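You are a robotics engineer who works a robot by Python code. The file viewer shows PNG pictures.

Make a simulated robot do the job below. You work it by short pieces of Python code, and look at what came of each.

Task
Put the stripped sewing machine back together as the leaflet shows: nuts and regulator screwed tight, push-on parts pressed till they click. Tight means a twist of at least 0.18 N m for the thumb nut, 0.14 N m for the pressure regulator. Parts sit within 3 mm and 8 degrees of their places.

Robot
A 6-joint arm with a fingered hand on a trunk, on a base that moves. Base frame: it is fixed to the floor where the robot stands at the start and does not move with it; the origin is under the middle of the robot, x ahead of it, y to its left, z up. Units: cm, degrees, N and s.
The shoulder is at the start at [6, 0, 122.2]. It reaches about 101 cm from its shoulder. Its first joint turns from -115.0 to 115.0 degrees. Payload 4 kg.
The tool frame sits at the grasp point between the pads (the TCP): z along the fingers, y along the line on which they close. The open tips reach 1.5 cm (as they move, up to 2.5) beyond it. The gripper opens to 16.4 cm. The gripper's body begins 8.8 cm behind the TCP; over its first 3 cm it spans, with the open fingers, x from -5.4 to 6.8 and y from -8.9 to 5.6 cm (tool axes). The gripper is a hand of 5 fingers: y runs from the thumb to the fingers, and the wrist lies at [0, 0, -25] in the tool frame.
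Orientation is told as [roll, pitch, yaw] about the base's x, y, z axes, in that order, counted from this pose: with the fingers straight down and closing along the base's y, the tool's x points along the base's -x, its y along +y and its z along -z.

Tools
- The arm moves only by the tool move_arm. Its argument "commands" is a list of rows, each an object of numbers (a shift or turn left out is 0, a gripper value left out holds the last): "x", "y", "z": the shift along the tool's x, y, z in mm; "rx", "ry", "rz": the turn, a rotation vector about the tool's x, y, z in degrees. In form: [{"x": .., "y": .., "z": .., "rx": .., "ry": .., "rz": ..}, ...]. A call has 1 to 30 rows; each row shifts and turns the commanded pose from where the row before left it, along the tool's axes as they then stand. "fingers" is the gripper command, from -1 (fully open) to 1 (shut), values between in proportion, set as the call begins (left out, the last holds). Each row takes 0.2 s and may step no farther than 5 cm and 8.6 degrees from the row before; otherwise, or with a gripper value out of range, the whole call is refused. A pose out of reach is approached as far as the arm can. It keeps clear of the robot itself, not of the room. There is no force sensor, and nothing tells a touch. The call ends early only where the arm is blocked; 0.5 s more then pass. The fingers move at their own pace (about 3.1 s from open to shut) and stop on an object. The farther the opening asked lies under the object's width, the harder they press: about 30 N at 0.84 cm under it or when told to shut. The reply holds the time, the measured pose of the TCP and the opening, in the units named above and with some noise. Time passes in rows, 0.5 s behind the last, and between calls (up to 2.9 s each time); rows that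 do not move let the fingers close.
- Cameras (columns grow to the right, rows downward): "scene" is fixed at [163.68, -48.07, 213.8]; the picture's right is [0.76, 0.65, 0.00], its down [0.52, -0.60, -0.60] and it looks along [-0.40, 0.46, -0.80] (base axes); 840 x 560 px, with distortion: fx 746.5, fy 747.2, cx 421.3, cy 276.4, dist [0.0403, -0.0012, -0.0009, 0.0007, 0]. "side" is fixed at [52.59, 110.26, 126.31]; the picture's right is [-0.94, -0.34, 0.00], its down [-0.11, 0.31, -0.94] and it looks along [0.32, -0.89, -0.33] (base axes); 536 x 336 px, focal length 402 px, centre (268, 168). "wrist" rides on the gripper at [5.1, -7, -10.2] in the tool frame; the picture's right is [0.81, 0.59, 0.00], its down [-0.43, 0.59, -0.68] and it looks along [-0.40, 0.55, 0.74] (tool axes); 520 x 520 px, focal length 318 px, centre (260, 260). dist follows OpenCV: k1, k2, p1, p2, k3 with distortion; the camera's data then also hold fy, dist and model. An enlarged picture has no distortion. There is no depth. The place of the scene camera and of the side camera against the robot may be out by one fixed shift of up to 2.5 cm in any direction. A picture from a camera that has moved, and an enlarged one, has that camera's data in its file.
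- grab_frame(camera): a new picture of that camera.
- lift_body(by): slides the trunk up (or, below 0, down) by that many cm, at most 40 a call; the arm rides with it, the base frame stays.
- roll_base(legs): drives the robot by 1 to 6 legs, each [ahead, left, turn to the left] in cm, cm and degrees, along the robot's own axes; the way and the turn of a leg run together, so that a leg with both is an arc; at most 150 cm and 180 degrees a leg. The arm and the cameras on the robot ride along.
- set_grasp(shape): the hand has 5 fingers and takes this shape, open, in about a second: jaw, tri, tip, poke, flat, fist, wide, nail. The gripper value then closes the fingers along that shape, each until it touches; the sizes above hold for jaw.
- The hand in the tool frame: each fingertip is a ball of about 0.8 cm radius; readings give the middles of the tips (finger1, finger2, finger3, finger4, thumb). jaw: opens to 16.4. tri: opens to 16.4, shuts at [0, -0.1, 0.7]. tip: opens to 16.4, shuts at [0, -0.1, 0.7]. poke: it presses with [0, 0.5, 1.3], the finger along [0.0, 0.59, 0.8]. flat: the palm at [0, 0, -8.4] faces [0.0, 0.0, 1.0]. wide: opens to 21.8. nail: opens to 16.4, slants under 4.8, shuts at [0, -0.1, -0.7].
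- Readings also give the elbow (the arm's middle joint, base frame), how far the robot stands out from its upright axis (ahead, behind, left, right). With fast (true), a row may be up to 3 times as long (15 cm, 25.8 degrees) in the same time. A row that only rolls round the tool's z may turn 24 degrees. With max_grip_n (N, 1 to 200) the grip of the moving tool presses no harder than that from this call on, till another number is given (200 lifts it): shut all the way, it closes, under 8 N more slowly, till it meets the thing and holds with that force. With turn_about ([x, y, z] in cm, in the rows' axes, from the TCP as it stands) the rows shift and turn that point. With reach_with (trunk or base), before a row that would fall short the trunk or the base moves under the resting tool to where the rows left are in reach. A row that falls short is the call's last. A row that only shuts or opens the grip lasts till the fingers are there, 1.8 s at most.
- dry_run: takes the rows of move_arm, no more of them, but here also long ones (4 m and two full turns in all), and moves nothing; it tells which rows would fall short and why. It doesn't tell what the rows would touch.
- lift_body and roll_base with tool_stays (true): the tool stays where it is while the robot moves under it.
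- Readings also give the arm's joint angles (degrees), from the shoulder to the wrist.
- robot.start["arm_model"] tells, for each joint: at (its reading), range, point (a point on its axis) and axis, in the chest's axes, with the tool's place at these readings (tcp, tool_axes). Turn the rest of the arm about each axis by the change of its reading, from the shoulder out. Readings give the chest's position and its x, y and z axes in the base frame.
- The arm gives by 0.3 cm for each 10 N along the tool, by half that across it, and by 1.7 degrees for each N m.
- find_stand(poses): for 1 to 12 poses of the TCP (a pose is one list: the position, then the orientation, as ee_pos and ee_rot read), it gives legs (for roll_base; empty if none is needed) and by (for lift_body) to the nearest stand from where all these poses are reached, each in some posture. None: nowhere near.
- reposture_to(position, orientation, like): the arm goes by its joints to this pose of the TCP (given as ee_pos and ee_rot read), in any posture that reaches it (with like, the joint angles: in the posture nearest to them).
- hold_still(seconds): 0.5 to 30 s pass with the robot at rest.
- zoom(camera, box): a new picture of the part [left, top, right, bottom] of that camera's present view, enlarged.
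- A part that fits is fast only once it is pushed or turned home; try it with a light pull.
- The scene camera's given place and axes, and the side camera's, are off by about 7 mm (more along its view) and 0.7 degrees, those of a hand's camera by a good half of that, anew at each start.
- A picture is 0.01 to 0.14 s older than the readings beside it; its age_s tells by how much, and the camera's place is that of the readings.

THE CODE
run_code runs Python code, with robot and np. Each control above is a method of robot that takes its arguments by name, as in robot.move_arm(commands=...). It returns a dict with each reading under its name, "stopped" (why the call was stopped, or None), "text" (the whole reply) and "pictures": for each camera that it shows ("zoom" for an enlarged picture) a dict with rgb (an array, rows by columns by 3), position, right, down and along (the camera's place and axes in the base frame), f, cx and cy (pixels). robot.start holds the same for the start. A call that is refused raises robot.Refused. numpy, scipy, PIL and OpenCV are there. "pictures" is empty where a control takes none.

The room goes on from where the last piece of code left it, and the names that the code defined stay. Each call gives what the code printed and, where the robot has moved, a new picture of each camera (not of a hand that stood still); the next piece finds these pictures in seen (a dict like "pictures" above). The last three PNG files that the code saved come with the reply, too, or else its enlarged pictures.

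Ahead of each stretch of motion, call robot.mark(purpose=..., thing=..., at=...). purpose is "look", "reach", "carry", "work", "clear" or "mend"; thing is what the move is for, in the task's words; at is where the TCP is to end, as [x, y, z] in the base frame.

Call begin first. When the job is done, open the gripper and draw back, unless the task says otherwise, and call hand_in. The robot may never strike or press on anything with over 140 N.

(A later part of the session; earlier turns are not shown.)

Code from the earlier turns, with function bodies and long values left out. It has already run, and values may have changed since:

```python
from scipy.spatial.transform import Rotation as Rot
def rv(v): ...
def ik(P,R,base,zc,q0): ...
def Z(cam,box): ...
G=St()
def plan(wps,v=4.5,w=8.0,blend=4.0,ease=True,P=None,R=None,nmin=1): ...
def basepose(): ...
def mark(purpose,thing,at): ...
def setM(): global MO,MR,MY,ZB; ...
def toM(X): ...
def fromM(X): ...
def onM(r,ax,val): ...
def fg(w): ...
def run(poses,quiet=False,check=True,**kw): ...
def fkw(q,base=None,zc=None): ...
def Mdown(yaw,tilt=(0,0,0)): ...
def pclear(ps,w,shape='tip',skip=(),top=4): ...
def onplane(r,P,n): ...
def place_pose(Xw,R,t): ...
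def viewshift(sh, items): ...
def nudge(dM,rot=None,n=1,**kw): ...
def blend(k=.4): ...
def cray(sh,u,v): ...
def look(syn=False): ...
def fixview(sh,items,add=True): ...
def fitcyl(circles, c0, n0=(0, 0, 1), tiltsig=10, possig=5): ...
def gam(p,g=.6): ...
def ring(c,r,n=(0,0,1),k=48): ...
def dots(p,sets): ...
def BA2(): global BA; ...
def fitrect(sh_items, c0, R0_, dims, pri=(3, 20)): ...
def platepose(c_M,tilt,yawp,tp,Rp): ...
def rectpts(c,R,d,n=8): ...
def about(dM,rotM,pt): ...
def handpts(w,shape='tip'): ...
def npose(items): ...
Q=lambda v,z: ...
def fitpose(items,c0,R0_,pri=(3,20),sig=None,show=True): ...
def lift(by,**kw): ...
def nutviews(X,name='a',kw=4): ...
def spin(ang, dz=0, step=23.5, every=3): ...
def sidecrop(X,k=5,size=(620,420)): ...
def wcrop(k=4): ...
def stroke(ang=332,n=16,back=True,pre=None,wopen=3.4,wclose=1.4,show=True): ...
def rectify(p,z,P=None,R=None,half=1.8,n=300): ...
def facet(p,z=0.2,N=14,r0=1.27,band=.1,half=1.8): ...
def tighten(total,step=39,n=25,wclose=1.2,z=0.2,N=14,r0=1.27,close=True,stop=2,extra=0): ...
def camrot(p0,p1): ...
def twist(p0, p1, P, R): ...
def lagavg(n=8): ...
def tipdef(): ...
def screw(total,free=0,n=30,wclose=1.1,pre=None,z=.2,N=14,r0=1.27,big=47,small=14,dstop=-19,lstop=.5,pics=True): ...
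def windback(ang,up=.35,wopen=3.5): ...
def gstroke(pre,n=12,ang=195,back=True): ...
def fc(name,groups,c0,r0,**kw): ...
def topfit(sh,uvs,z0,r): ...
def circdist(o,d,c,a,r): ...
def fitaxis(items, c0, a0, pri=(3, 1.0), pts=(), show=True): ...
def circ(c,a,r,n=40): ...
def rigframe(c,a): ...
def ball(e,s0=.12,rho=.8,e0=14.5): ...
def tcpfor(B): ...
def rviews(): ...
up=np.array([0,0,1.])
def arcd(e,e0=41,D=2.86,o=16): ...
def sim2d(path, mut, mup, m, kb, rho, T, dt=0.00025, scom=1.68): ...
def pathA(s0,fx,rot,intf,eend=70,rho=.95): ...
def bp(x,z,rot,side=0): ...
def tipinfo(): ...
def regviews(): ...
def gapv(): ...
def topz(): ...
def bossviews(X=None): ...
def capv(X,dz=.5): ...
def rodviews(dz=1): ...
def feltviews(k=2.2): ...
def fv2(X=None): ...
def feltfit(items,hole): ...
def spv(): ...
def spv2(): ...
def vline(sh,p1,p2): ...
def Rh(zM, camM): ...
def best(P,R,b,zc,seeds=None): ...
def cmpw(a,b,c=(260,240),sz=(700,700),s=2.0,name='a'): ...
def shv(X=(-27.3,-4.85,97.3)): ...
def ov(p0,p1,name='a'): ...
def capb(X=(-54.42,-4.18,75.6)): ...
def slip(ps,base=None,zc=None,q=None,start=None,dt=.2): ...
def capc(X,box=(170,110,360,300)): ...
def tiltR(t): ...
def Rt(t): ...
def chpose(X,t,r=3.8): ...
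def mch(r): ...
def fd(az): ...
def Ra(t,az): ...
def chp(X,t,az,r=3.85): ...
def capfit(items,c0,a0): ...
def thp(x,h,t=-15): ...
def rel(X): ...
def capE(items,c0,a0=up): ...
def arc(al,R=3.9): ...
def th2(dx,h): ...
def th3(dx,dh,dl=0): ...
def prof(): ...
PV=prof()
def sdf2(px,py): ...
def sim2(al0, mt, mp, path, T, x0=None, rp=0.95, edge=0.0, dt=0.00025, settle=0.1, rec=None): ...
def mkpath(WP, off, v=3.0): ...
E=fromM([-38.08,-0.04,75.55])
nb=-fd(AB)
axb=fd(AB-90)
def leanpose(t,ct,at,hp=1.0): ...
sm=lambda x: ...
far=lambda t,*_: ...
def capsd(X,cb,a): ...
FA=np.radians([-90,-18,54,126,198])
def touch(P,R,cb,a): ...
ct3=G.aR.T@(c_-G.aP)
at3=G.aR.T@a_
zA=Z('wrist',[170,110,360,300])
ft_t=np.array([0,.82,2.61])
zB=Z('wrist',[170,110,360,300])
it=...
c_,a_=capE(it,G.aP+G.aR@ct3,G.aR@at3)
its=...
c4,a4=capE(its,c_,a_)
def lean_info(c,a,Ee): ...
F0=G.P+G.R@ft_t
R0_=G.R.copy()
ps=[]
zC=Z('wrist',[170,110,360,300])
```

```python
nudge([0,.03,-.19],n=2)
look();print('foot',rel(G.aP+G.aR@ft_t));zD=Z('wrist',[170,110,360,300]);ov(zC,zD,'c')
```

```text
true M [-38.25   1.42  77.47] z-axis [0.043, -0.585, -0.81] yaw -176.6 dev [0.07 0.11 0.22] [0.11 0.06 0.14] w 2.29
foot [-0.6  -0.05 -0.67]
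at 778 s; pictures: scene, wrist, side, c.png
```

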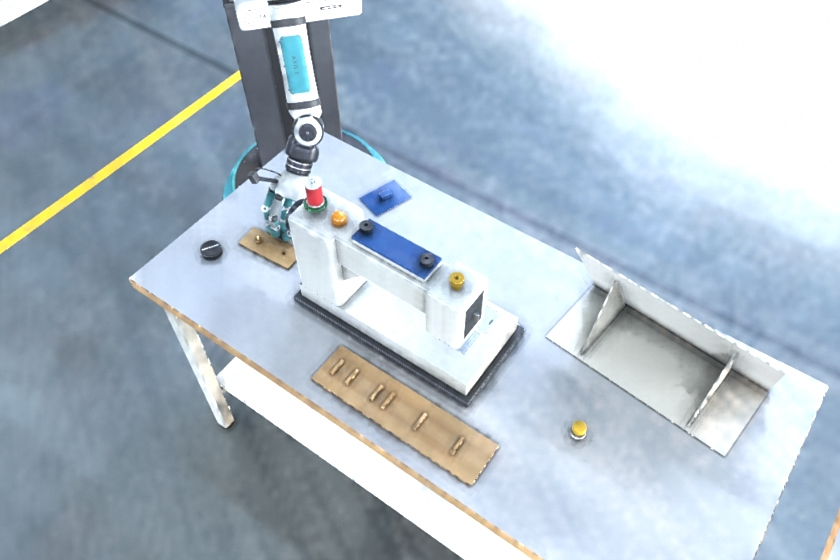

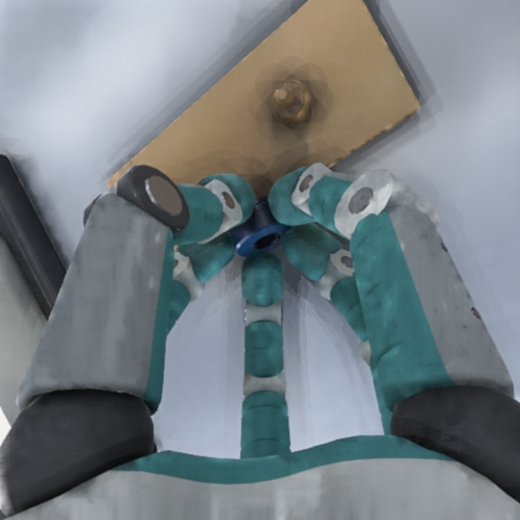

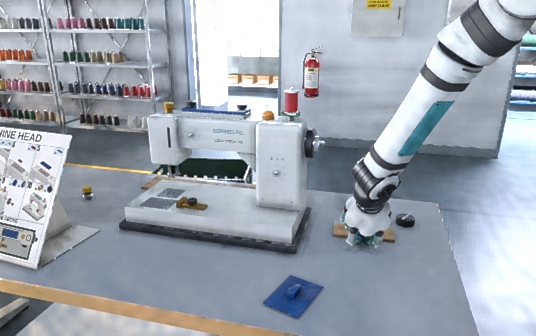

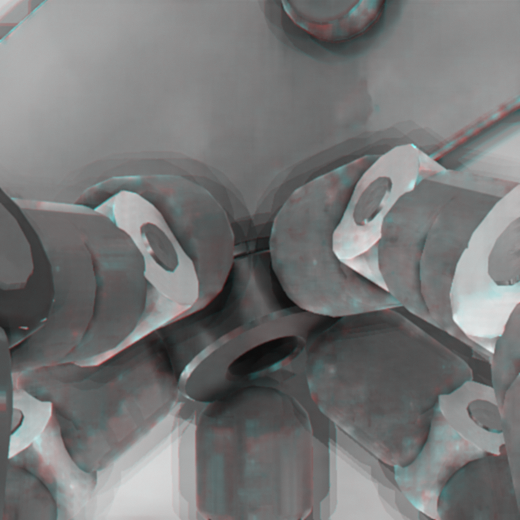

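```python
P0=G.P.copy();ps=[(P0+nb*dx+[0,0,dh],G.R) for dx,dh in [(0,.05),(.1,.25),(.25,.42),(.3,.46)]]
run(ps,fingers=fg(4.2))
look();capc([-38.08,1.0,76.2])
```

```text
t 780.6 pos [61.05 19.48 77.94] rot [-35.7, -0.6, 8.6] w 4.33 err [0.03 0.13 0.23] [0.28 0.13 0.18] q [0.1, 54.5, 0.0, 95.2, -82.9, 24.5, -57.6] stop None
  true M [-38.28   1.02  77.9 ] z-axis [0.043, -0.583, -0.812] yaw -176.7 dev [0.02 0.01 0.19] [0.25 0.04 0.07] w 4.33
[[2.82, -0.96, 0.62], [1.76, 2.57, 0.65], [-1.8, 2.65, 0.83], [-2.71, -0.85, 0.6], [-0.01, -2.91, 0.63]] [61.05, 19.48, 77.94]
at 781 s; pictures: scene, wrist, side, a.png, b.png
```

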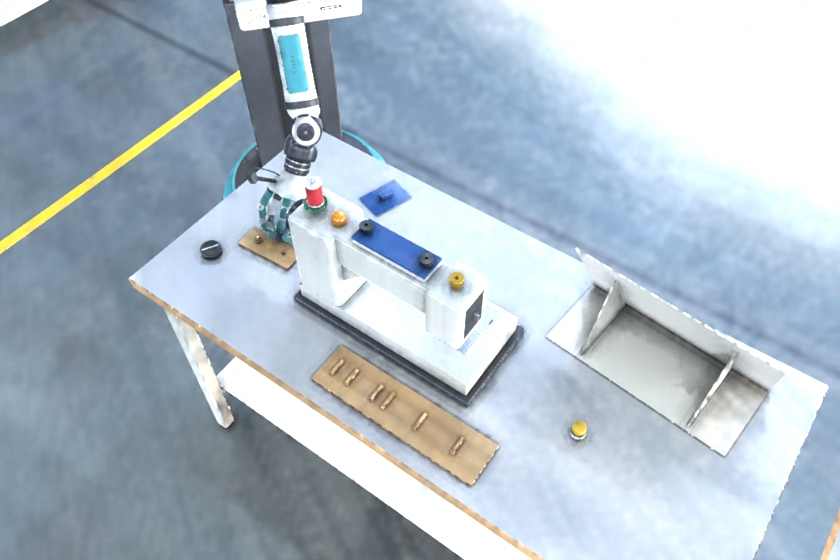

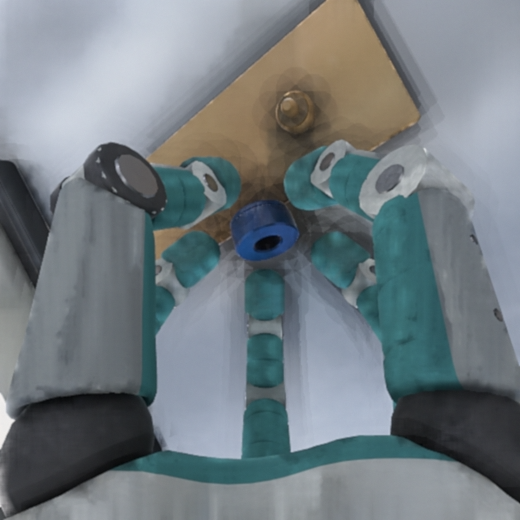

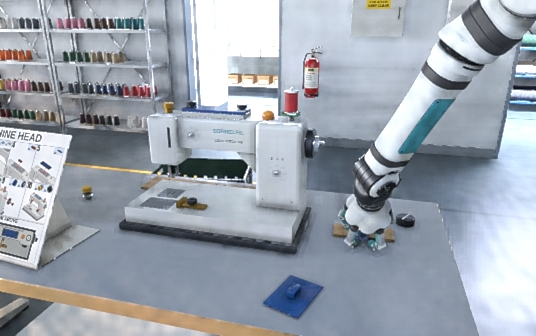

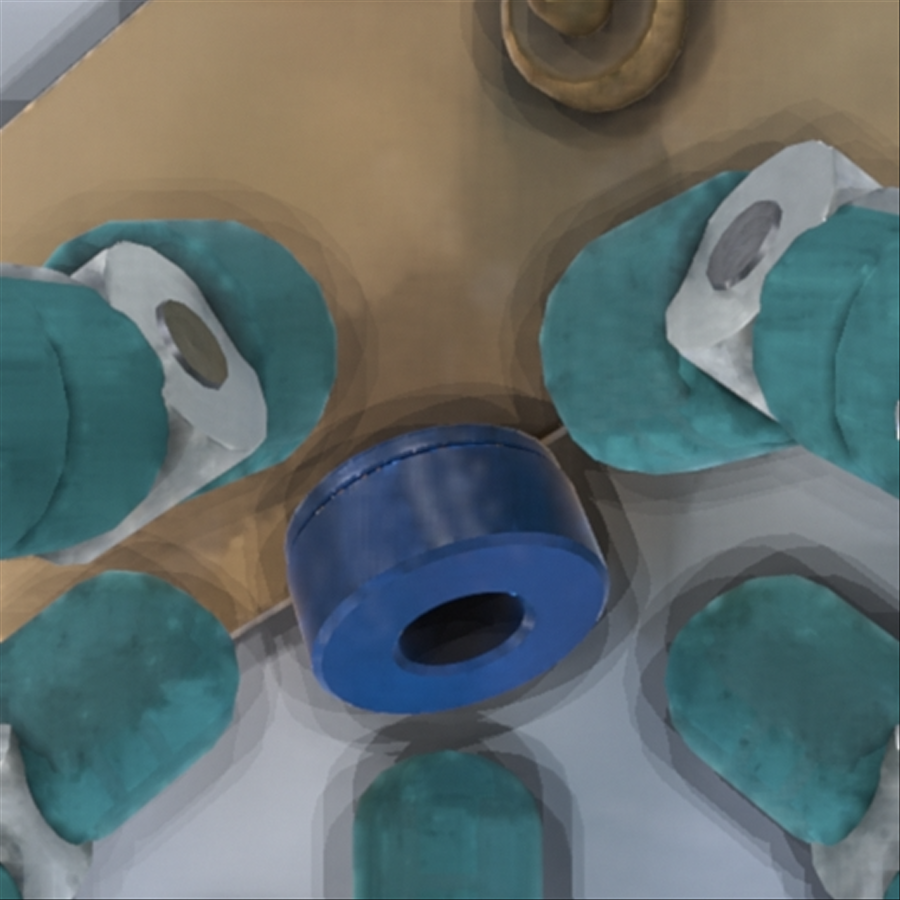

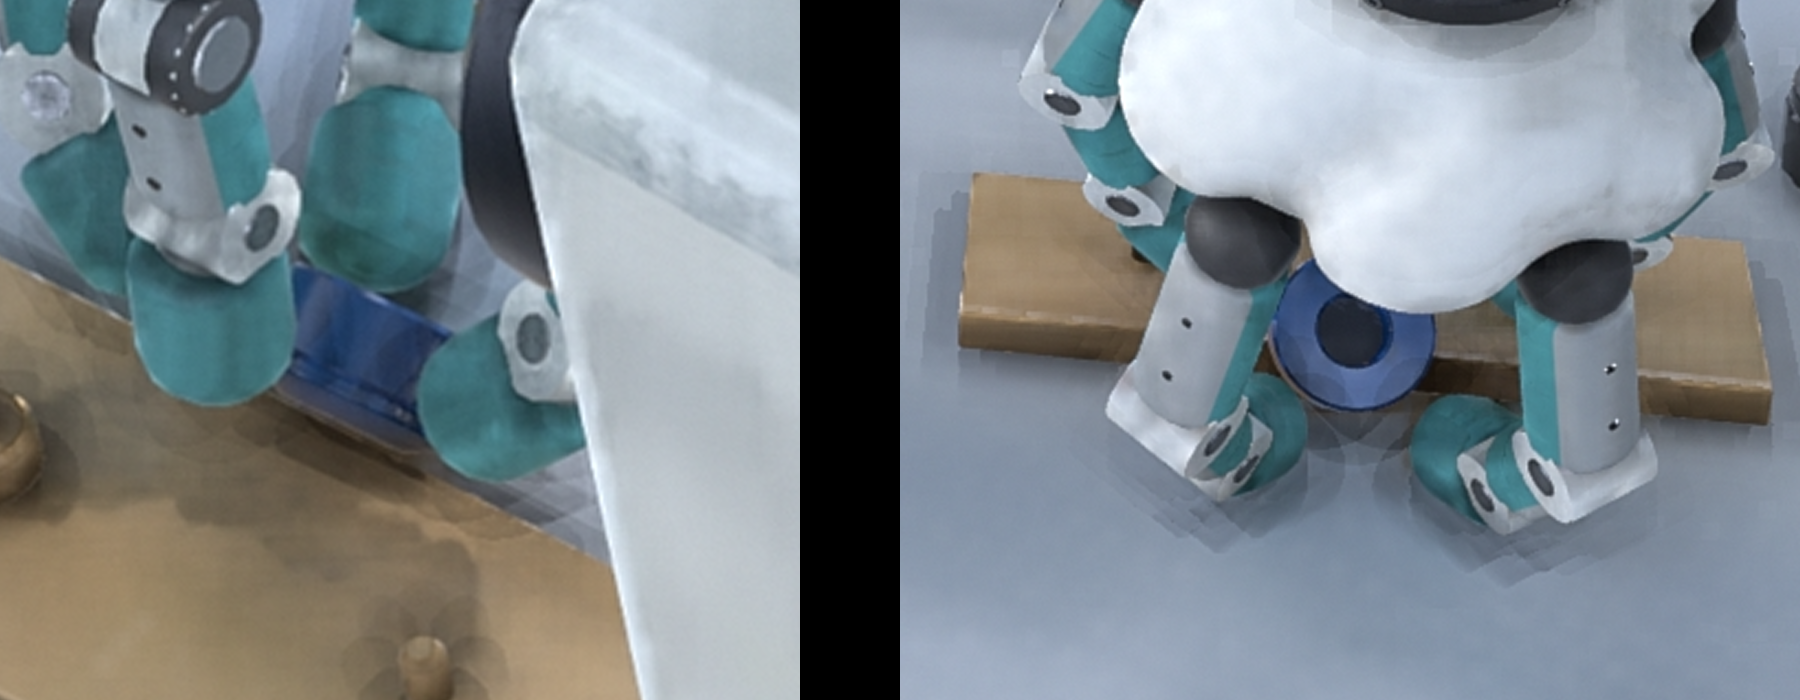

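```python
it=[('a',[(312,665),(332,618),(395,565),(465,537),(525,531),(580,542),(608,578),(592,622),(525,680),(455,708),(385,713),(330,697)],-.08,1.5),
    ('a',[(290,543),(335,492),(400,458),(470,443),(535,450)],-1.1,1.5),
    ('a',[(305,497),(355,457),(420,430),(480,423),(530,435)],-1.36,1.46)]
c_,a_=capE(it,fromM([-38.2,1.2,76.7]),fd(94)*.9+up*.45)
its=[('b',[(1274,325),(1297,272),(1434,330),(1415,383),(1355,410),(1295,385)],-.08,1.5),('b',[(1313,330),(1353,368),(1392,330),(1335,297)],0,.7),
     ('b',[(302,264),(375,292),(450,330)],-.08,1.5),('b',[(297,355),(355,385),(412,407)],-1.1,1.5),('b',[(288,372),(345,400),(415,430)],-1.36,1.46)]
c4,a4=capE(its,c_,a_)
for uv in [(240,632),(285,605),(550,435)]: print('front top',rel(fromM(onM(cray('a',*uv),2,75.55))))
for uv in [(5,258),(120,318),(500,507),(600,558)]: print('scene front top',rel(fromM(onM(cray('b',*uv),2,75.55))))
lean_info(c_,a_,E+nb*.2);lean_info(c4,a4,E+nb*.1)
cands=[[(-2.,2.0),(-1.2,2.1),(-.6,2.4),(.2,2.9),(3,4.1)],
       [(-2.,2.3),(-1.2,2.3),(-.6,2.5),(.2,2.9),(3,3.9)],
       [(-2.,2.5),(-1.2,2.5),(-.6,2.7),(.3,3.1),(3,3.8)],
       [(-2.,2.2),(-1.2,2.2),(-.6,2.4),(1.2,3.3),(3,3.6)],
       [(-2.,2.5),(-1.2,2.5),(-.6,2.7),(1.2,3.5),(3,3.7)]]
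mts=[.25,.32,.4,.6];als=[58,66];offs=[(-.15,0),(.15,0),(0,.15),(0,-.15)]
g=[(ci,m,a,o) for ci in range(len(cands)) for m in mts for a in als for o in offs]
WP=np.array([cands[x[0]] for x in g],float);f,T=mkpath(WP,np.array([q[3] for q in g]))
x,h,al,out=sim2(np.array([q[2] for q in g],float),np.array([q[1] for q in g]),np.full(len(g),1.),f,T+.3,rec=.1)
print(al.reshape(len(cands),len(mts),-1).round(0).astype(int))
```

```text
axis c [-38.15   1.02  76.94] dir [-0.11, 0.861, 0.496] azim 97.3 elev 29.8 res 0.025
  bore-face centre (x,lat,h) [-1.06  0.01  1.39] tilt fwd -60.2 lat -2.7
  axis c [-38.11   1.26  76.77] dir [-0.119, 0.866, 0.486] azim 97.8 elev 29.1 res 0.056
  bore-face centre (x,lat,h) [-1.3   0.07  1.22] tilt fwd -60.9 lat -3.1
front top [0.27 2.87 0.  ]
front top [0.25 2.22 0.  ]
front top [ 0.27 -1.32  0.  ]
scene front top [ 0.03 -5.92  0.  ]
scene front top [ 0.07 -3.92  0.  ]
scene front top [0.08 2.48 0.  ]
scene front top [0.1  4.15 0.  ]
alpha 60.2 CoM x 0.52 h 1.76 foot h 0.24 gap 0.11
alpha 60.9 CoM x 0.66 h 1.61 foot h 0.09 gap 0.11
[[[ 90  90  90  90  90  90  90  90]
  [180 180 180 180 180 180 180 180]
  [180 180 180 180 180 180 180 180]
  [180 180 180 180 180 180 180 180]]

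 [[ 90  90  90  90  90  90  90  90]
  [180 180 180 180 180 180 180 180]
  [180 180 180 180 180 180 180 180]
  [180 180 180 180 180 180 180 180]]

 [[ 90  90  90  90  90  90  90  90]
  [180 180 180 180 180 180 180 180]
  [180 180 180 180 180 180 180 180]
  [180 180 180 180 180 180 180 180]]

 [[ 90  90  90  90  90  90  90  90]
  [180 180 180 180 180 180 180 180]
  [180 180 180 180 180 180 180 180]
  [180 180 180 180 180 180 180 180]]

 [[ 90  90  90  90  90  90  90  90]
  [180 180 180 180 180 180 180 180]
  [180 180 180 180 180 180 180 180]
  [180 180 180 180 180 180 180 180]]]
at 781 s; pictures: none, as the robot has not moved
```

```python
AZ3=97.5;fw=fd(AZ3);sd=np.cross(up,fw)
cb=c_-[0,0,.1];a0_=a_.copy()
cm=cb-a0_*.85;E3=cm*[1,1,0]-fw*.45+[0,0,74.88]      # edge foot point, hand coordinates
R3=Ra(4,AZ3+180);TH3=np.array([0,-4.2,.86])
def tp(x,h,l=0): return (E3+fw*x+sd*l+[0,0,h]-R3@TH3,R3)
Pm=(G.P+tp(-2.0,2.35)[0])/2+[0,0,.45];Rm=Rot.from_rotvec(Rot.from_matrix(R3@G.R.T).as_rotvec()*.5).as_matrix()@G.R
ps=plan([(Pm,Rm),tp(-2.0,2.35)],v=.6,w=5,blend=.6)
for i,(p,r) in enumerate(ps):
    rp_=min(4.2,3.3+.5*(i+1));X=p+(np.c_[rp_*np.cos(FA),rp_*np.sin(FA),np.full(5,.86)])@r.T
    print((capsd(X,cb,a0_)[0]-.95).round(2),(X[:,2]-74.75).round(2))
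pclear(ps,6.0,'jaw',top=5);pclear([tp(x,h) for x,h in [(-1.2,2.3),(0,2.8),(3,3.9)]],6.0,'jaw',top=5)
```

```text
[1.44 1.6  1.27 1.05 1.27] [4.4  2.93 0.63 0.67 3.  ]
[1.67 1.95 1.88 1.69 1.66] [4.43 3.03 0.81 0.84 3.07]
[1.48 1.9  2.15 1.98 1.66] [4.23 3.06 1.19 1.21 3.08]
[1.23 1.84 2.44 2.31 1.64] [3.94 3.01 1.51 1.51 3.02]
[0.87 1.73 2.71 2.63 1.59] [3.47 2.77 1.65 1.64 2.77]
[0.56 1.64 2.98 2.93 1.56] [2.98 2.53 1.79 1.79 2.52]
[0.39 1.58 3.16 3.15 1.55] [2.62 2.35 1.9  1.9  2.35]
[0.34 1.56 3.23 3.24 1.55] [2.48 2.28 1.95 1.95 2.28]
8 rows, ikerr 0.00 q end [   8.   60.    0.   75.   -3.   42. -143.] min [   1.   55.    0.   75.  -75.   22. -143.] max [  8.  60.   0.  94.  -3.  42. -66.] [(-0.17, 'table', 'f2', 0), (-0.13, 'table', 'f3', 0), (0.69, 'board1', 'f1', 7), (0.83, 'board1', 'thumb', 7), (0.9, 'peg1', 'f1', 0)]
3 rows, ikerr 0.00 q end [   5.   53.    0.   86.   -4.   38. -140.] min [   5.   53.    0.   77.   -4.   38. -143.] max [   7.   59.    0.   86.   -4.   41. -140.] [(0.78, 'board1', 'thumb', 0), (0.99, 'board1', 'f1', 0), (1.15, 'table', 'f2', 0), (1.15, 'table', 'f3', 0), (1.45, 'table', 'f1', 0)]
at 781 s; pictures: none, as the robot has not moved
```

```python
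ps=[(p+[0,0,dz],r) for (p,r),dz in zip(ps,[.45,.45,.25,.1,0,0,0,0])]
mark('mend','blue cap',ps[-1][0])
run(ps,fingers=fg(6.0))
look();capc([-38.08,1.0,76.2],(120,90,360,330))
```

```text
t 782.6 pos [61.02 20.32 77.73] rot [-4.2, 0.2, 12.8] w 6.09 err [ 0.09 -0.08 -0.06] [-0.24  0.15  0.1 ] q [7.6, 59.2, 0.0, 75.7, -3.7, 41.6, -143.1] stop None
  true M [-38.22   2.03  77.72] z-axis [0.005, -0.074, -0.997] yaw -172.5 dev [ 0.07 -0.04 -0.08] [-0.26  0.25  0.02] w 6.09
[[3.6, -1.12, 0.63], [2.33, 3.12, 0.69], [-2.21, 3.11, 0.71], [-3.6, -1.2, 0.73], [-0.05, -3.79, 0.57]] [61.02, 20.32, 77.73]
at 783 s; pictures: scene, wrist, side, a.png, b.png
```

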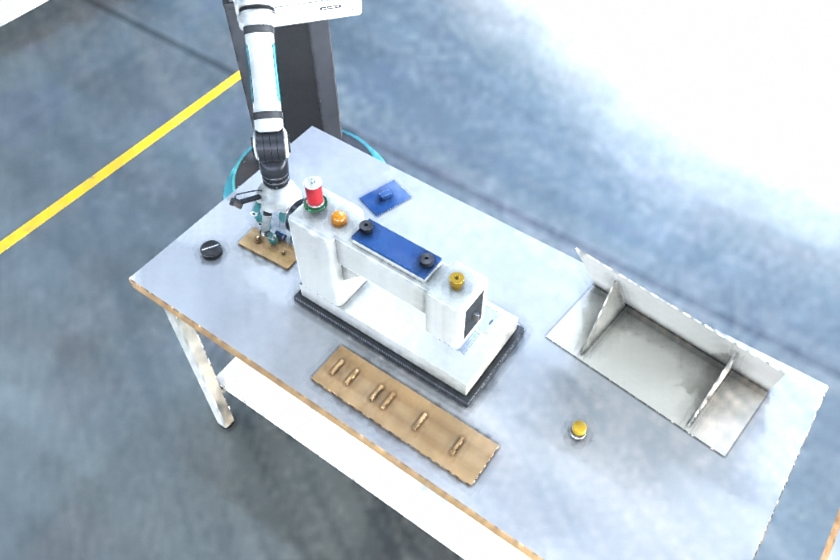

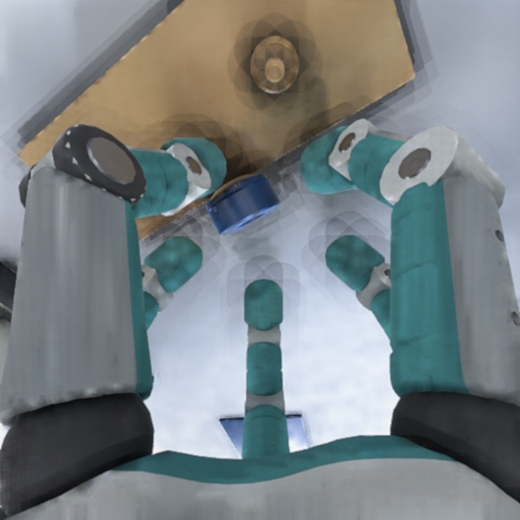

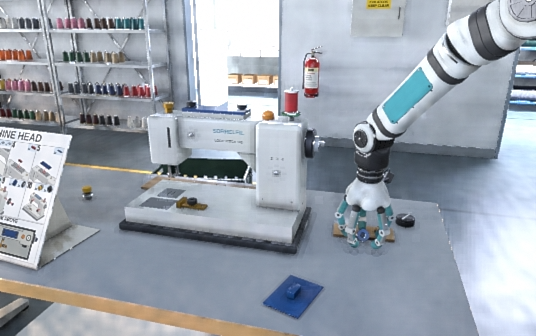

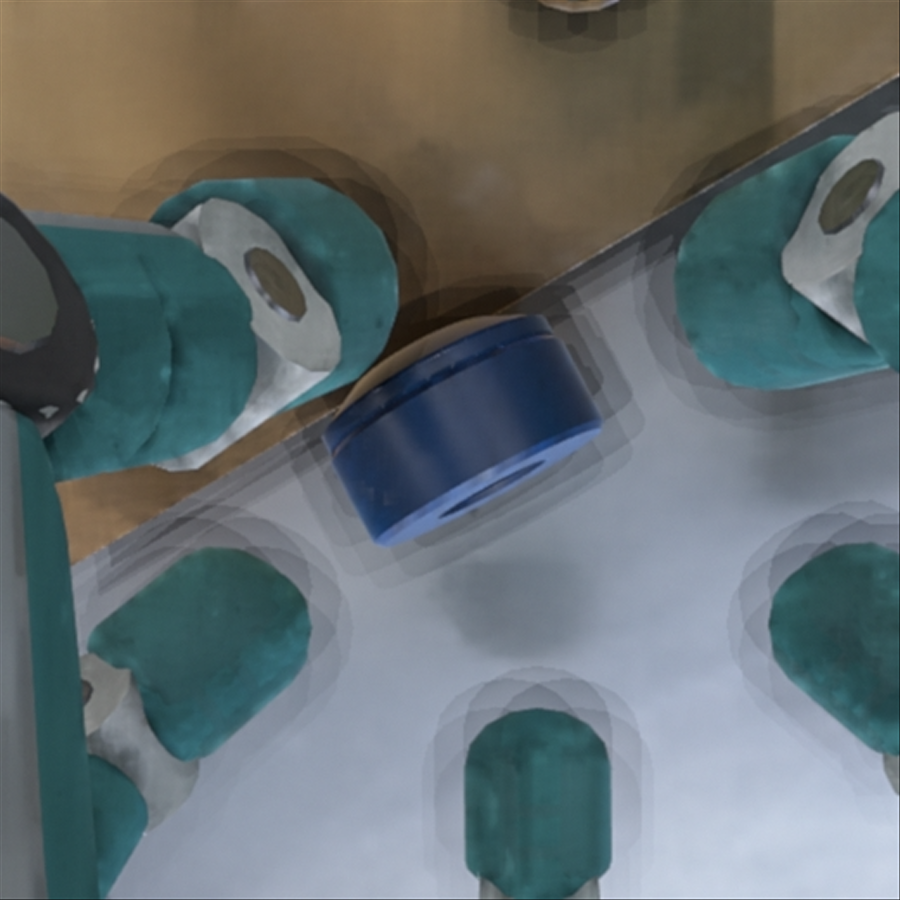

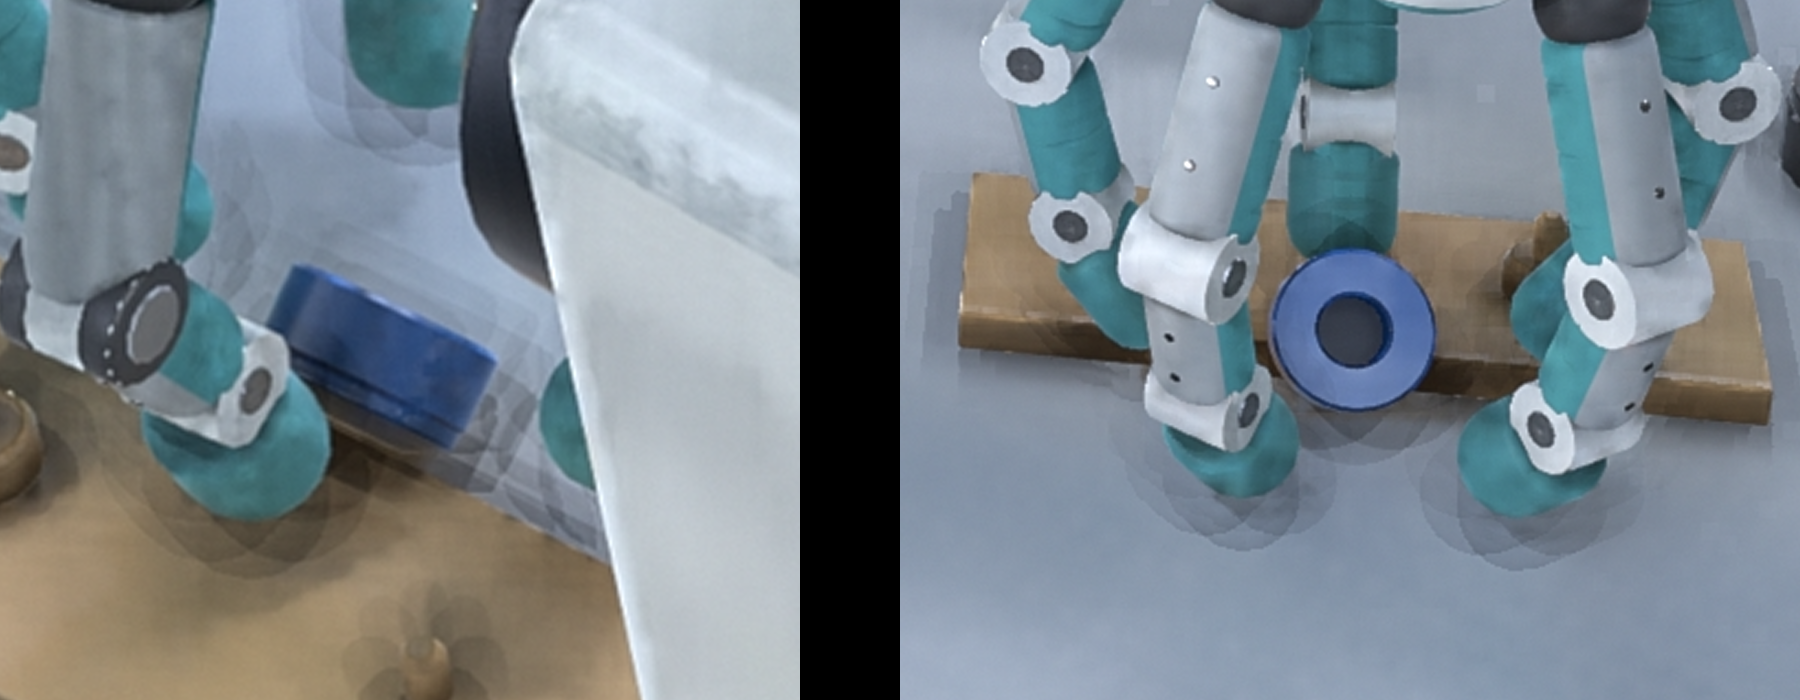

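```python
it=[('a',[(372,538),(400,517),(460,483),(520,455),(575,428),(598,422),(601,432),(560,462),(480,508),(420,536),(385,546)],-.05,1.48),
    ('a',[(333,452),(370,422),(430,383),(490,354),(530,337),(552,333)],-1.1,1.5),
    ('a',[(324,437),(350,410),(410,370),(470,338),(520,319),(542,316)],-1.36,1.46)]
c5,a5=capE(it,cb,a0_)
thW=G.aP+G.aR@np.array([-.05,-4.1,.86]);print('wrist lat',(thW-(c5-a5*1.5))@sd, 'x',(thW-E3)@fw,(c5-a5*.85-E3)@fw)
ths=fromM(onM(cray('b',1342,205),1,-2.1));cs=fromM(onM(cray('b',1354,330),1,1.25));print(toM(ths),toM(cs),'side lat',(ths-cs)@sd)
ths=fromM(onM(cray('b',236,440),2,77.1));cs=fromM(onM(cray('b',396,311),2,76.7));print(toM(ths),toM(cs),'scene lat',(ths-cs)@sd)
```

```text
axis c [-38.13   1.11  76.87] dir [-0.091, 0.839, 0.537] azim 96.2 elev 32.5 res 0.066
  bore-face centre (x,lat,h) [-1.15  0.04  1.32] tilt fwd -57.5 lat -1.7
wrist lat -0.10088412586156177 x -1.9538891431692587 0.5609577841241543
[-37.69  -2.1   77.59] [-38.11   1.25  76.76] side lat 0.013810548670970892
[-38.15  -1.94  77.1 ] [-38.23   1.19  76.7 ] scene lat 0.3257271847008659
at 783 s; pictures: none, as the robot has not moved
```

```python
ps=plan([tp(-1.2,2.33),tp(-.6,2.52),tp(.2,2.92),tp(1.4,3.42),tp(2.6,3.8)],v=.42,w=5,blend=.3)
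mark('mend','blue cap',ps[-1][0])
run(ps)
look();capc([-38.4,3.0,75.8],(120,90,360,330))
```

```text
t 785.4 pos [59.99 24.93 79.26] rot [-4.3, 0.1, 12.8] w 6.09 err [0.07 0.04 0.02] [-0.31  0.03  0.1 ] q [5.1, 52.7, 0.0, 86.4, -4.3, 37.6, -140.0] stop None
  true M [-38.89   6.46  79.18] z-axis [0.007, -0.078, -0.997] yaw -172.4 dev [-0.   -0.17 -0.06] [-0.48  0.1   0.1 ] w 6.09
[[3.6, -1.12, 0.63], [2.33, 3.12, 0.69], [-2.21, 3.11, 0.71], [-3.6, -1.2, 0.73], [-0.05, -3.79, 0.57]] [59.99, 24.93, 79.26]
at 785 s; pictures: scene, wrist, side, a.png, b.png
```

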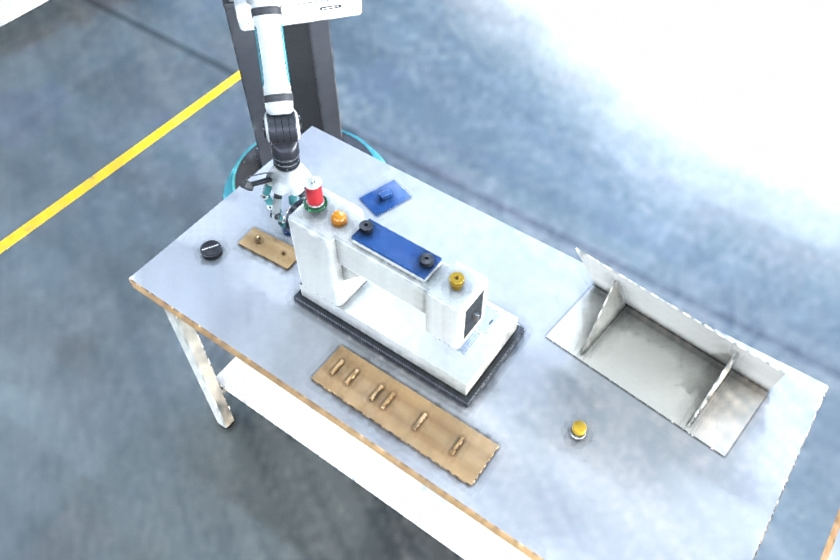

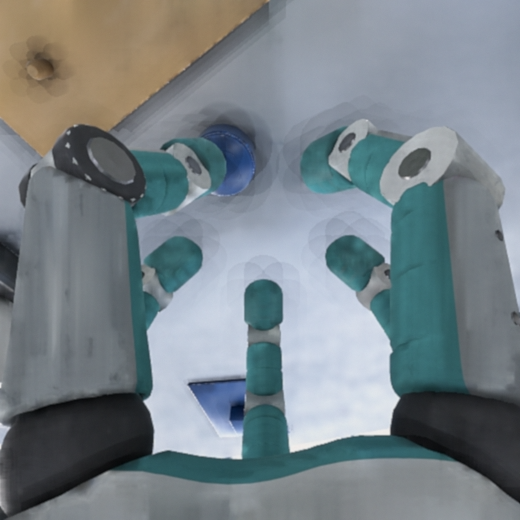

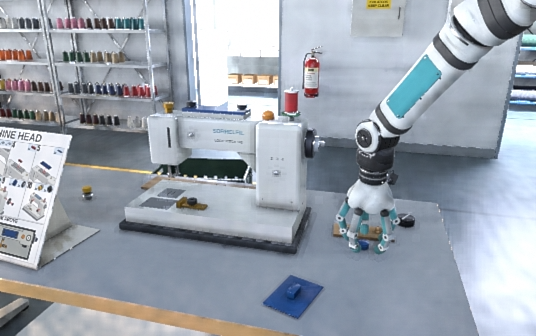

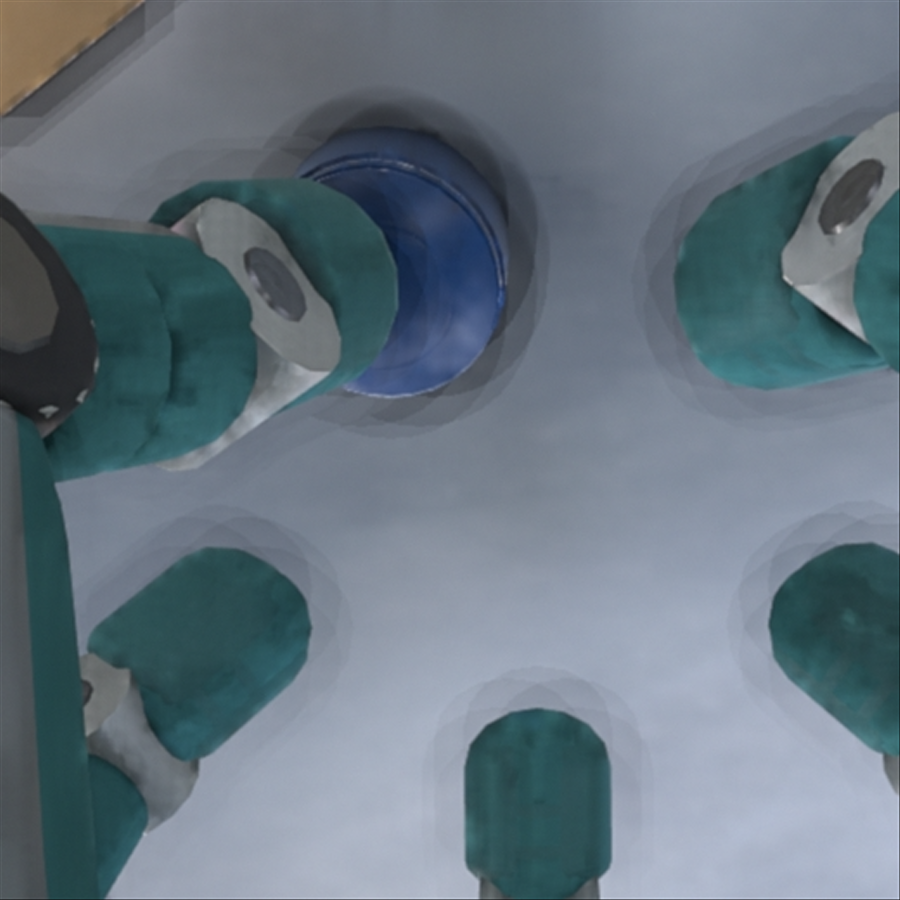

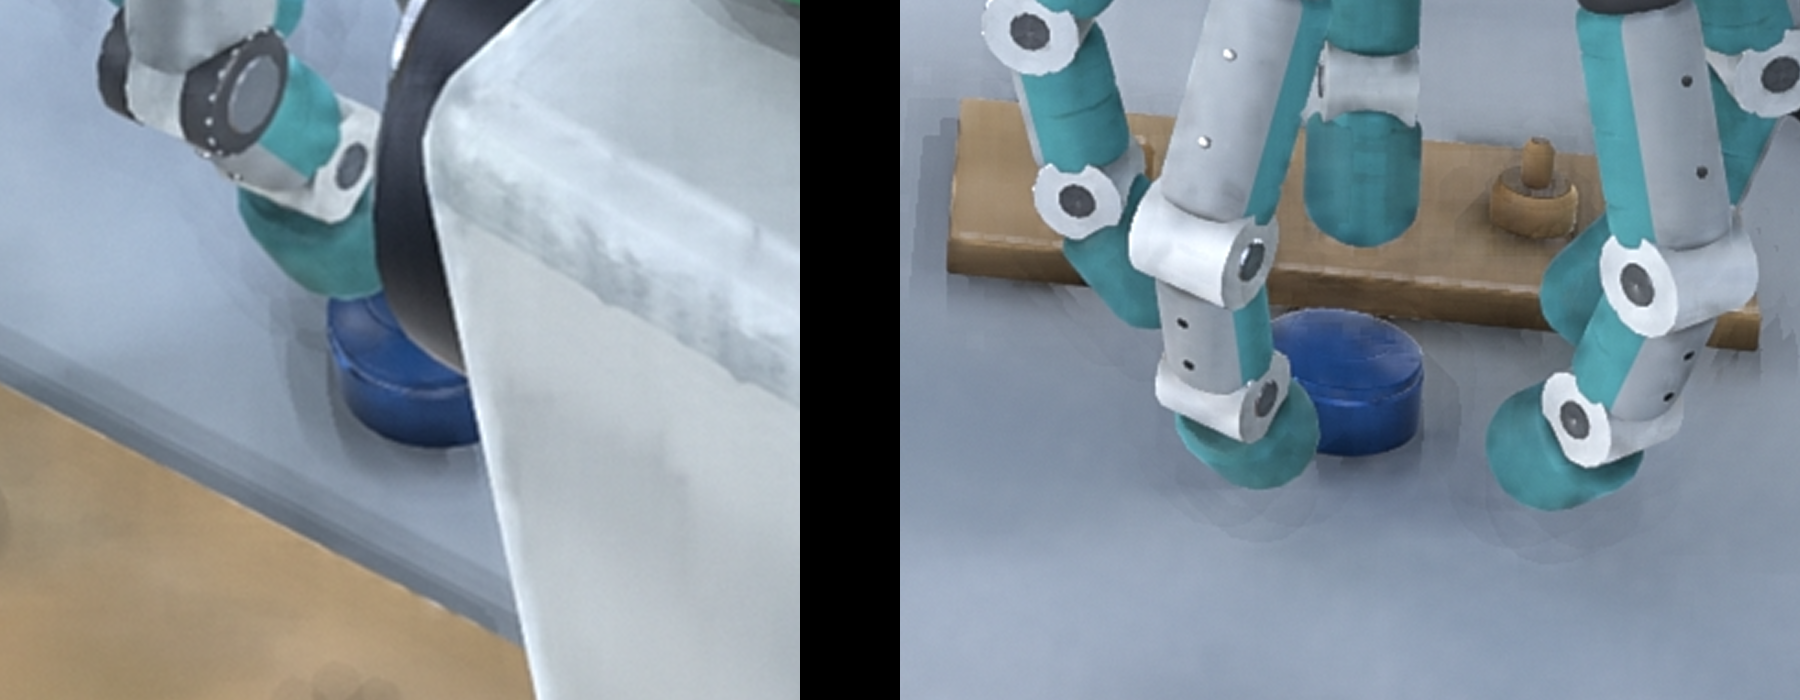

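```python
it=[('a',[(315,178),(350,165),(400,164),(450,190),(490,240),(504,295),(485,350),(440,388),(395,398),(355,392)],1.36,1.46),
    ('a',[(320,146),(350,131),(395,127),(440,138),(480,172),(503,215)],0.05,1.5),
    ('b',[(1325,451),(1360,454),(1400,444),(1418,425)],0.05,1.5),('b',[(372,428),(410,442),(445,446),(475,442)],.05,1.5)]
c6,a6=fitaxis(it[:2],fromM([-38.1,4.2,74.9]),up,pri=((3,3,.1),.01))
c7,a7=fitaxis(it[2:],fromM([-38.1,4.2,74.75]),up,pri=((3,3,.1),.01))
Cc=np.r_[c6[:2],74.75]
SH_=fromM([-26.85,-4.83,97.34])
def swing(yaw,roll,T,upre=-31.5,mid=None):
    P0=Cc+[0,0,1.8];R0=Mdown(yaw)
    camM=[0,np.sin(np.radians(roll)),np.cos(np.radians(roll))];RS_=Rh([1,0,0],camM);Pe=fromM([upre,-4.83,97.34])
    b,z=basepose();q0=ik(P0,R0,b,z,[6,57,0,80,0,43,-140+(187.6-yaw)])[0]
    sols=[ik(Pe,RS_,b,z,[24,63,0,77,110,74,s]) for s in (-150,-70,0,70)];sols=[s for s in sols if s[1]<.05];q1=min(sols,key=lambda s:abs(s[0][6]-q0[6]))[0]
    n=int(T/.2);ps=[fkw(q0+(q1-q0)*t)[:2] for t in np.linspace(0,1,n+1)[1:]]
    return ps,q0,q1,(P0,R0)
for yaw,roll in [(187.6,144),(187.6,-144),(187.6,72),(187.6,-72),(187.6,0),(115,0),(26,0)]:
    ps,q0,q1,st=swing(yaw,roll,8);print(yaw,roll,q0.round(0),q1.round(0),(slip(ps,q=q0,start=st)*.019).round(2))
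print(np.array([toM(p) for p,r in ps[::4]]).round(1))
```

```text
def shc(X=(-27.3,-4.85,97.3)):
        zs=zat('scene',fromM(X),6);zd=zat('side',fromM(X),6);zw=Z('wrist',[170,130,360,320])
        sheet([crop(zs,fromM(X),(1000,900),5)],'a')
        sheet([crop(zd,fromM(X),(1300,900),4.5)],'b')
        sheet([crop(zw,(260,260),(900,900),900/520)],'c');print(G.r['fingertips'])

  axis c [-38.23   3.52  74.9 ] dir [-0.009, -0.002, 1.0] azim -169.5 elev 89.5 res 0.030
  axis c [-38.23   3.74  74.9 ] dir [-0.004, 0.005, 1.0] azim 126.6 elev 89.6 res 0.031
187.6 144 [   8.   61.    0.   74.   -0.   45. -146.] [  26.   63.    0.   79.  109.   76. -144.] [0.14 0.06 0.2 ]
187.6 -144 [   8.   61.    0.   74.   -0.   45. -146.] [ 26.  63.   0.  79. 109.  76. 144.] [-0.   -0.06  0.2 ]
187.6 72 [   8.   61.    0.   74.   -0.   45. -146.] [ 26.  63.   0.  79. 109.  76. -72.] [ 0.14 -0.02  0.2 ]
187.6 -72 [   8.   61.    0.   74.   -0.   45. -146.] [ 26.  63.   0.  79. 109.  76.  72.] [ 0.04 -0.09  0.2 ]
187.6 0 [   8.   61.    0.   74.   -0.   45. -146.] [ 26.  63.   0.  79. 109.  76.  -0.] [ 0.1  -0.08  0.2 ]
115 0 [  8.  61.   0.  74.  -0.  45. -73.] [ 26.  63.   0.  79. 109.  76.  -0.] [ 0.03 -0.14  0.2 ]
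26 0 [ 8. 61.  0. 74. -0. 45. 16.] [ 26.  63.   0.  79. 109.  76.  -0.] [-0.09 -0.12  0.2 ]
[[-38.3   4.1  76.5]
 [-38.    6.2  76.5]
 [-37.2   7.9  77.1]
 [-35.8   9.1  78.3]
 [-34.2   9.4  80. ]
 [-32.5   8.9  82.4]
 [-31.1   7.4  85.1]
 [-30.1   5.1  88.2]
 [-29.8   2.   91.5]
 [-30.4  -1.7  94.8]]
at 785 s; pictures: none, as the robot has not moved
```

```python
Cc=fromM([-38.23,3.58,74.75]);Rg=Mdown(162);TC=np.array([-.06,.12,0])
Pg=Cc+[0,0,1.80]-Rg@TC
ps=plan([(Pg+[0,0,2.3],Rg),(Pg+[0,0,.45],Rg)],v=.8,w=6,blend=1.2)
for i,(p,r) in enumerate(ps):
    rp_=max(2.95,4.25-.5*i);X=p+(np.c_[rp_*np.cos(FA),rp_*np.sin(FA),np.full(5,.86)])@r.T
    print((capsd(X,Cc,-up)[0]-.95).round(2),(X[:,2]-74.75).round(2))
mark('reach','blue cap',Pg)
run(ps,fingers=fg(3.5),max_grip_n=10)
look();capc([-38.2,3.5,75.6]);print((Pg-G.aP)@MR)
```

```text
[1.43 2.96 4.67 4.39 2.39] [3.84 3.66 3.37 3.38 3.67]
[1.35 2.5  3.66 3.3  1.82] [3.67 3.54 3.35 3.37 3.56]
[1.28 2.01 2.66 2.31 1.44] [3.51 3.43 3.32 3.34 3.45]
[1.3  1.65 1.87 1.65 1.3 ] [3.36 3.33 3.28 3.29 3.34]
[1.25 1.3  1.23 1.15 1.17] [2.94 2.94 2.93 2.93 2.94]
[0.86 0.84 0.7  0.64 0.74] [2.19 2.19 2.19 2.19 2.19]
[0.68 0.66 0.5  0.43 0.55] [1.62 1.62 1.62 1.62 1.62]
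[0.65 0.62 0.47 0.4  0.51] [1.39 1.39 1.39 1.39 1.39]
t 787.5 pos [60.69 21.74 77.11] rot [0.0, 0.3, -12.6] w 3.57 err [-0.08 -0.07  0.11] [0.07 0.29 0.2 ] q [7.7, 60.7, 0.0, 74.0, -0.2, 45.5, -120.3] stop None
  true M [-38.47   3.28  76.89] z-axis [-0.008, 0.001, -1.0] yaw 162.1 dev [-0.15 -0.2  -0.11] [0.08 0.43 0.15] w 3.57
[[2.43, -0.79, 0.62], [1.47, 2.0, 0.64], [-1.58, 2.14, 0.66], [-2.44, -0.87, 0.61], [0.05, -2.43, 0.68]] [60.69, 21.74, 77.11]
[ 0.15  0.2  -0.34]
at 787 s; pictures: scene, wrist, side, a.png, b.png
```

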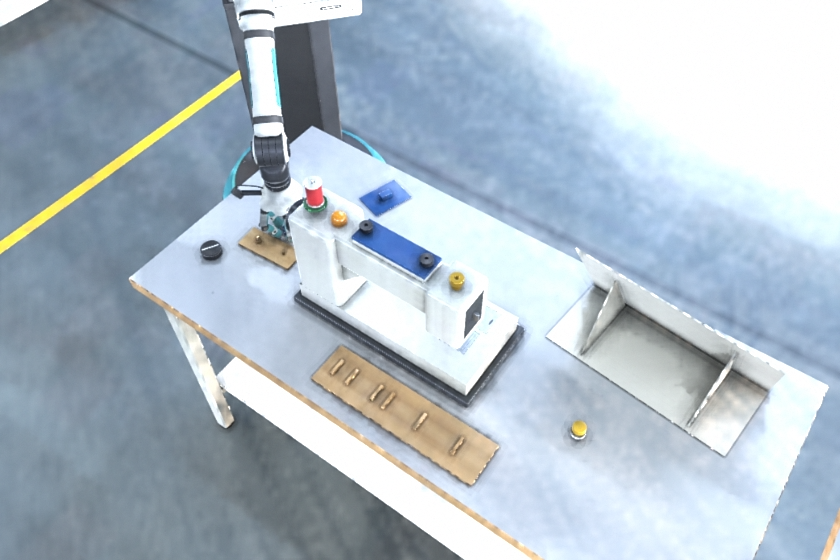

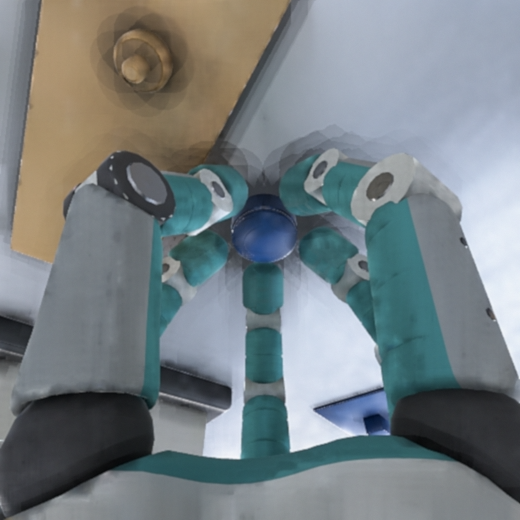

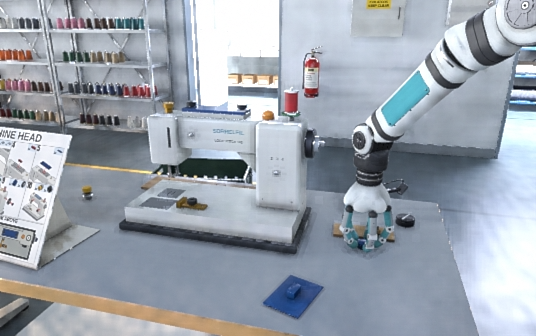

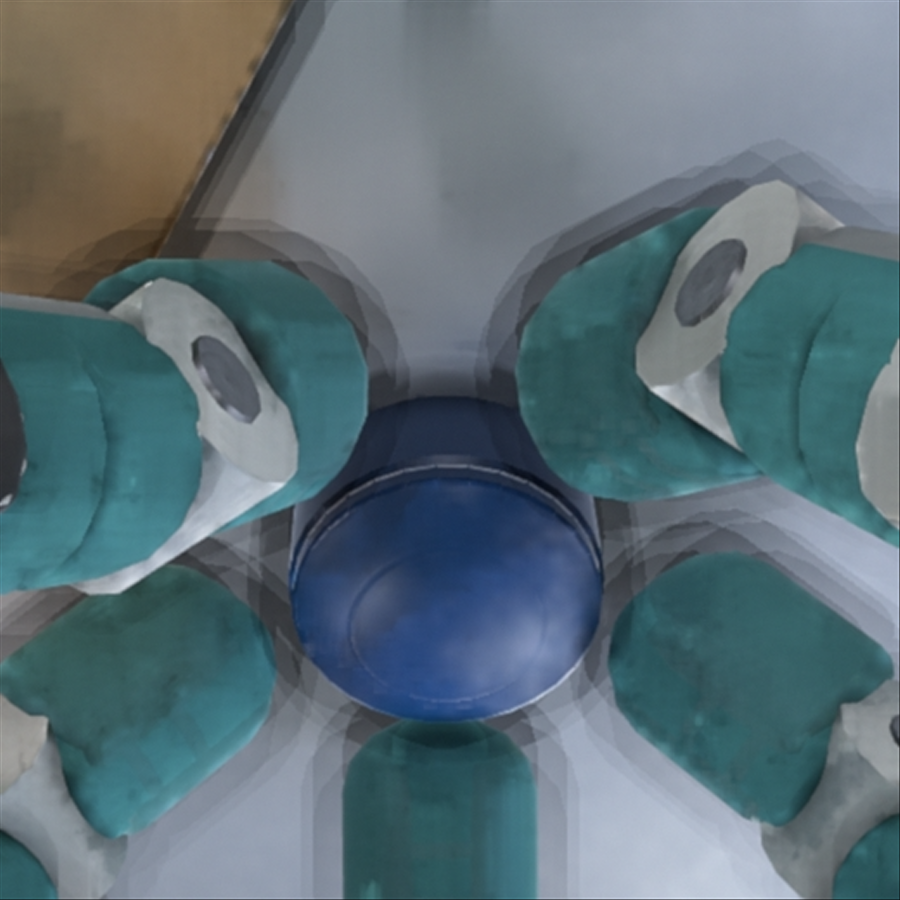

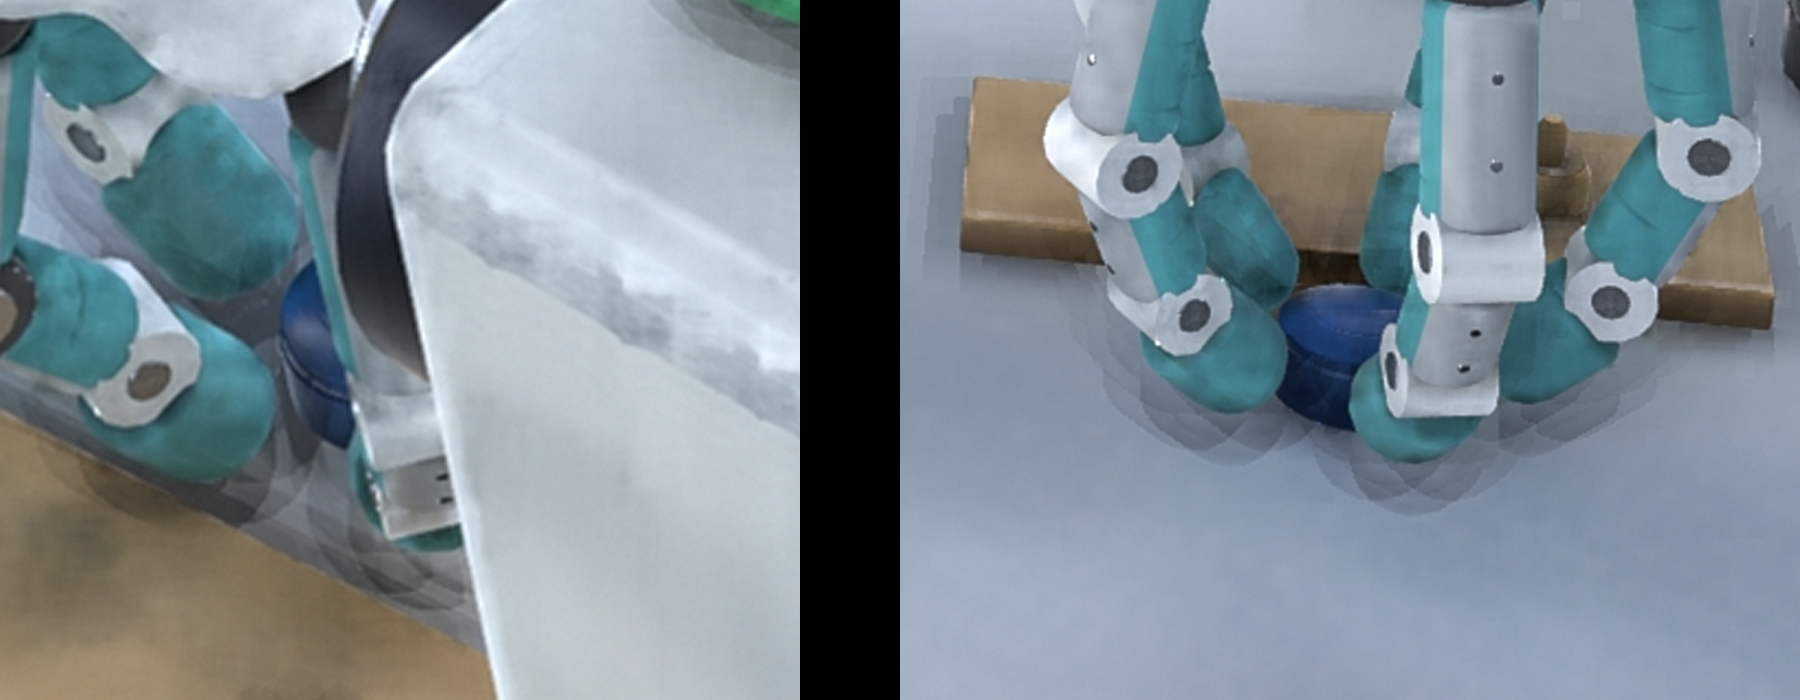

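```python
it=[('a',[(292,600),(310,545),(360,497),(440,476),(520,490),(575,535),(600,590),(585,650),(530,700),(460,720),(385,710),(320,662)],1.36,1.46),
    ('a',[(380,408),(440,396),(500,405)],0.03,1.5),('a',[(350,485),(440,464),(530,478)],1.1,1.5)]
c6,a6=fitaxis(it,fromM([-38.2,3.5,74.85]),up,pri=((3,3,.2),.01))
print(G.aR.T@(c6-G.aP))
Pg=np.r_[c6[:2],76.50]-Rg@TC;d=(Pg-G.aP)@MR;print(d)
```

```text
axis c [-38.29   3.5   74.61] dir [0.003, -0.008, 1.0] azim -70.1 elev 89.5 res 0.052
[-0.12  0.27  2.29]
[ 0.09  0.13 -0.39]
at 787 s; pictures: none, as the robot has not moved
```

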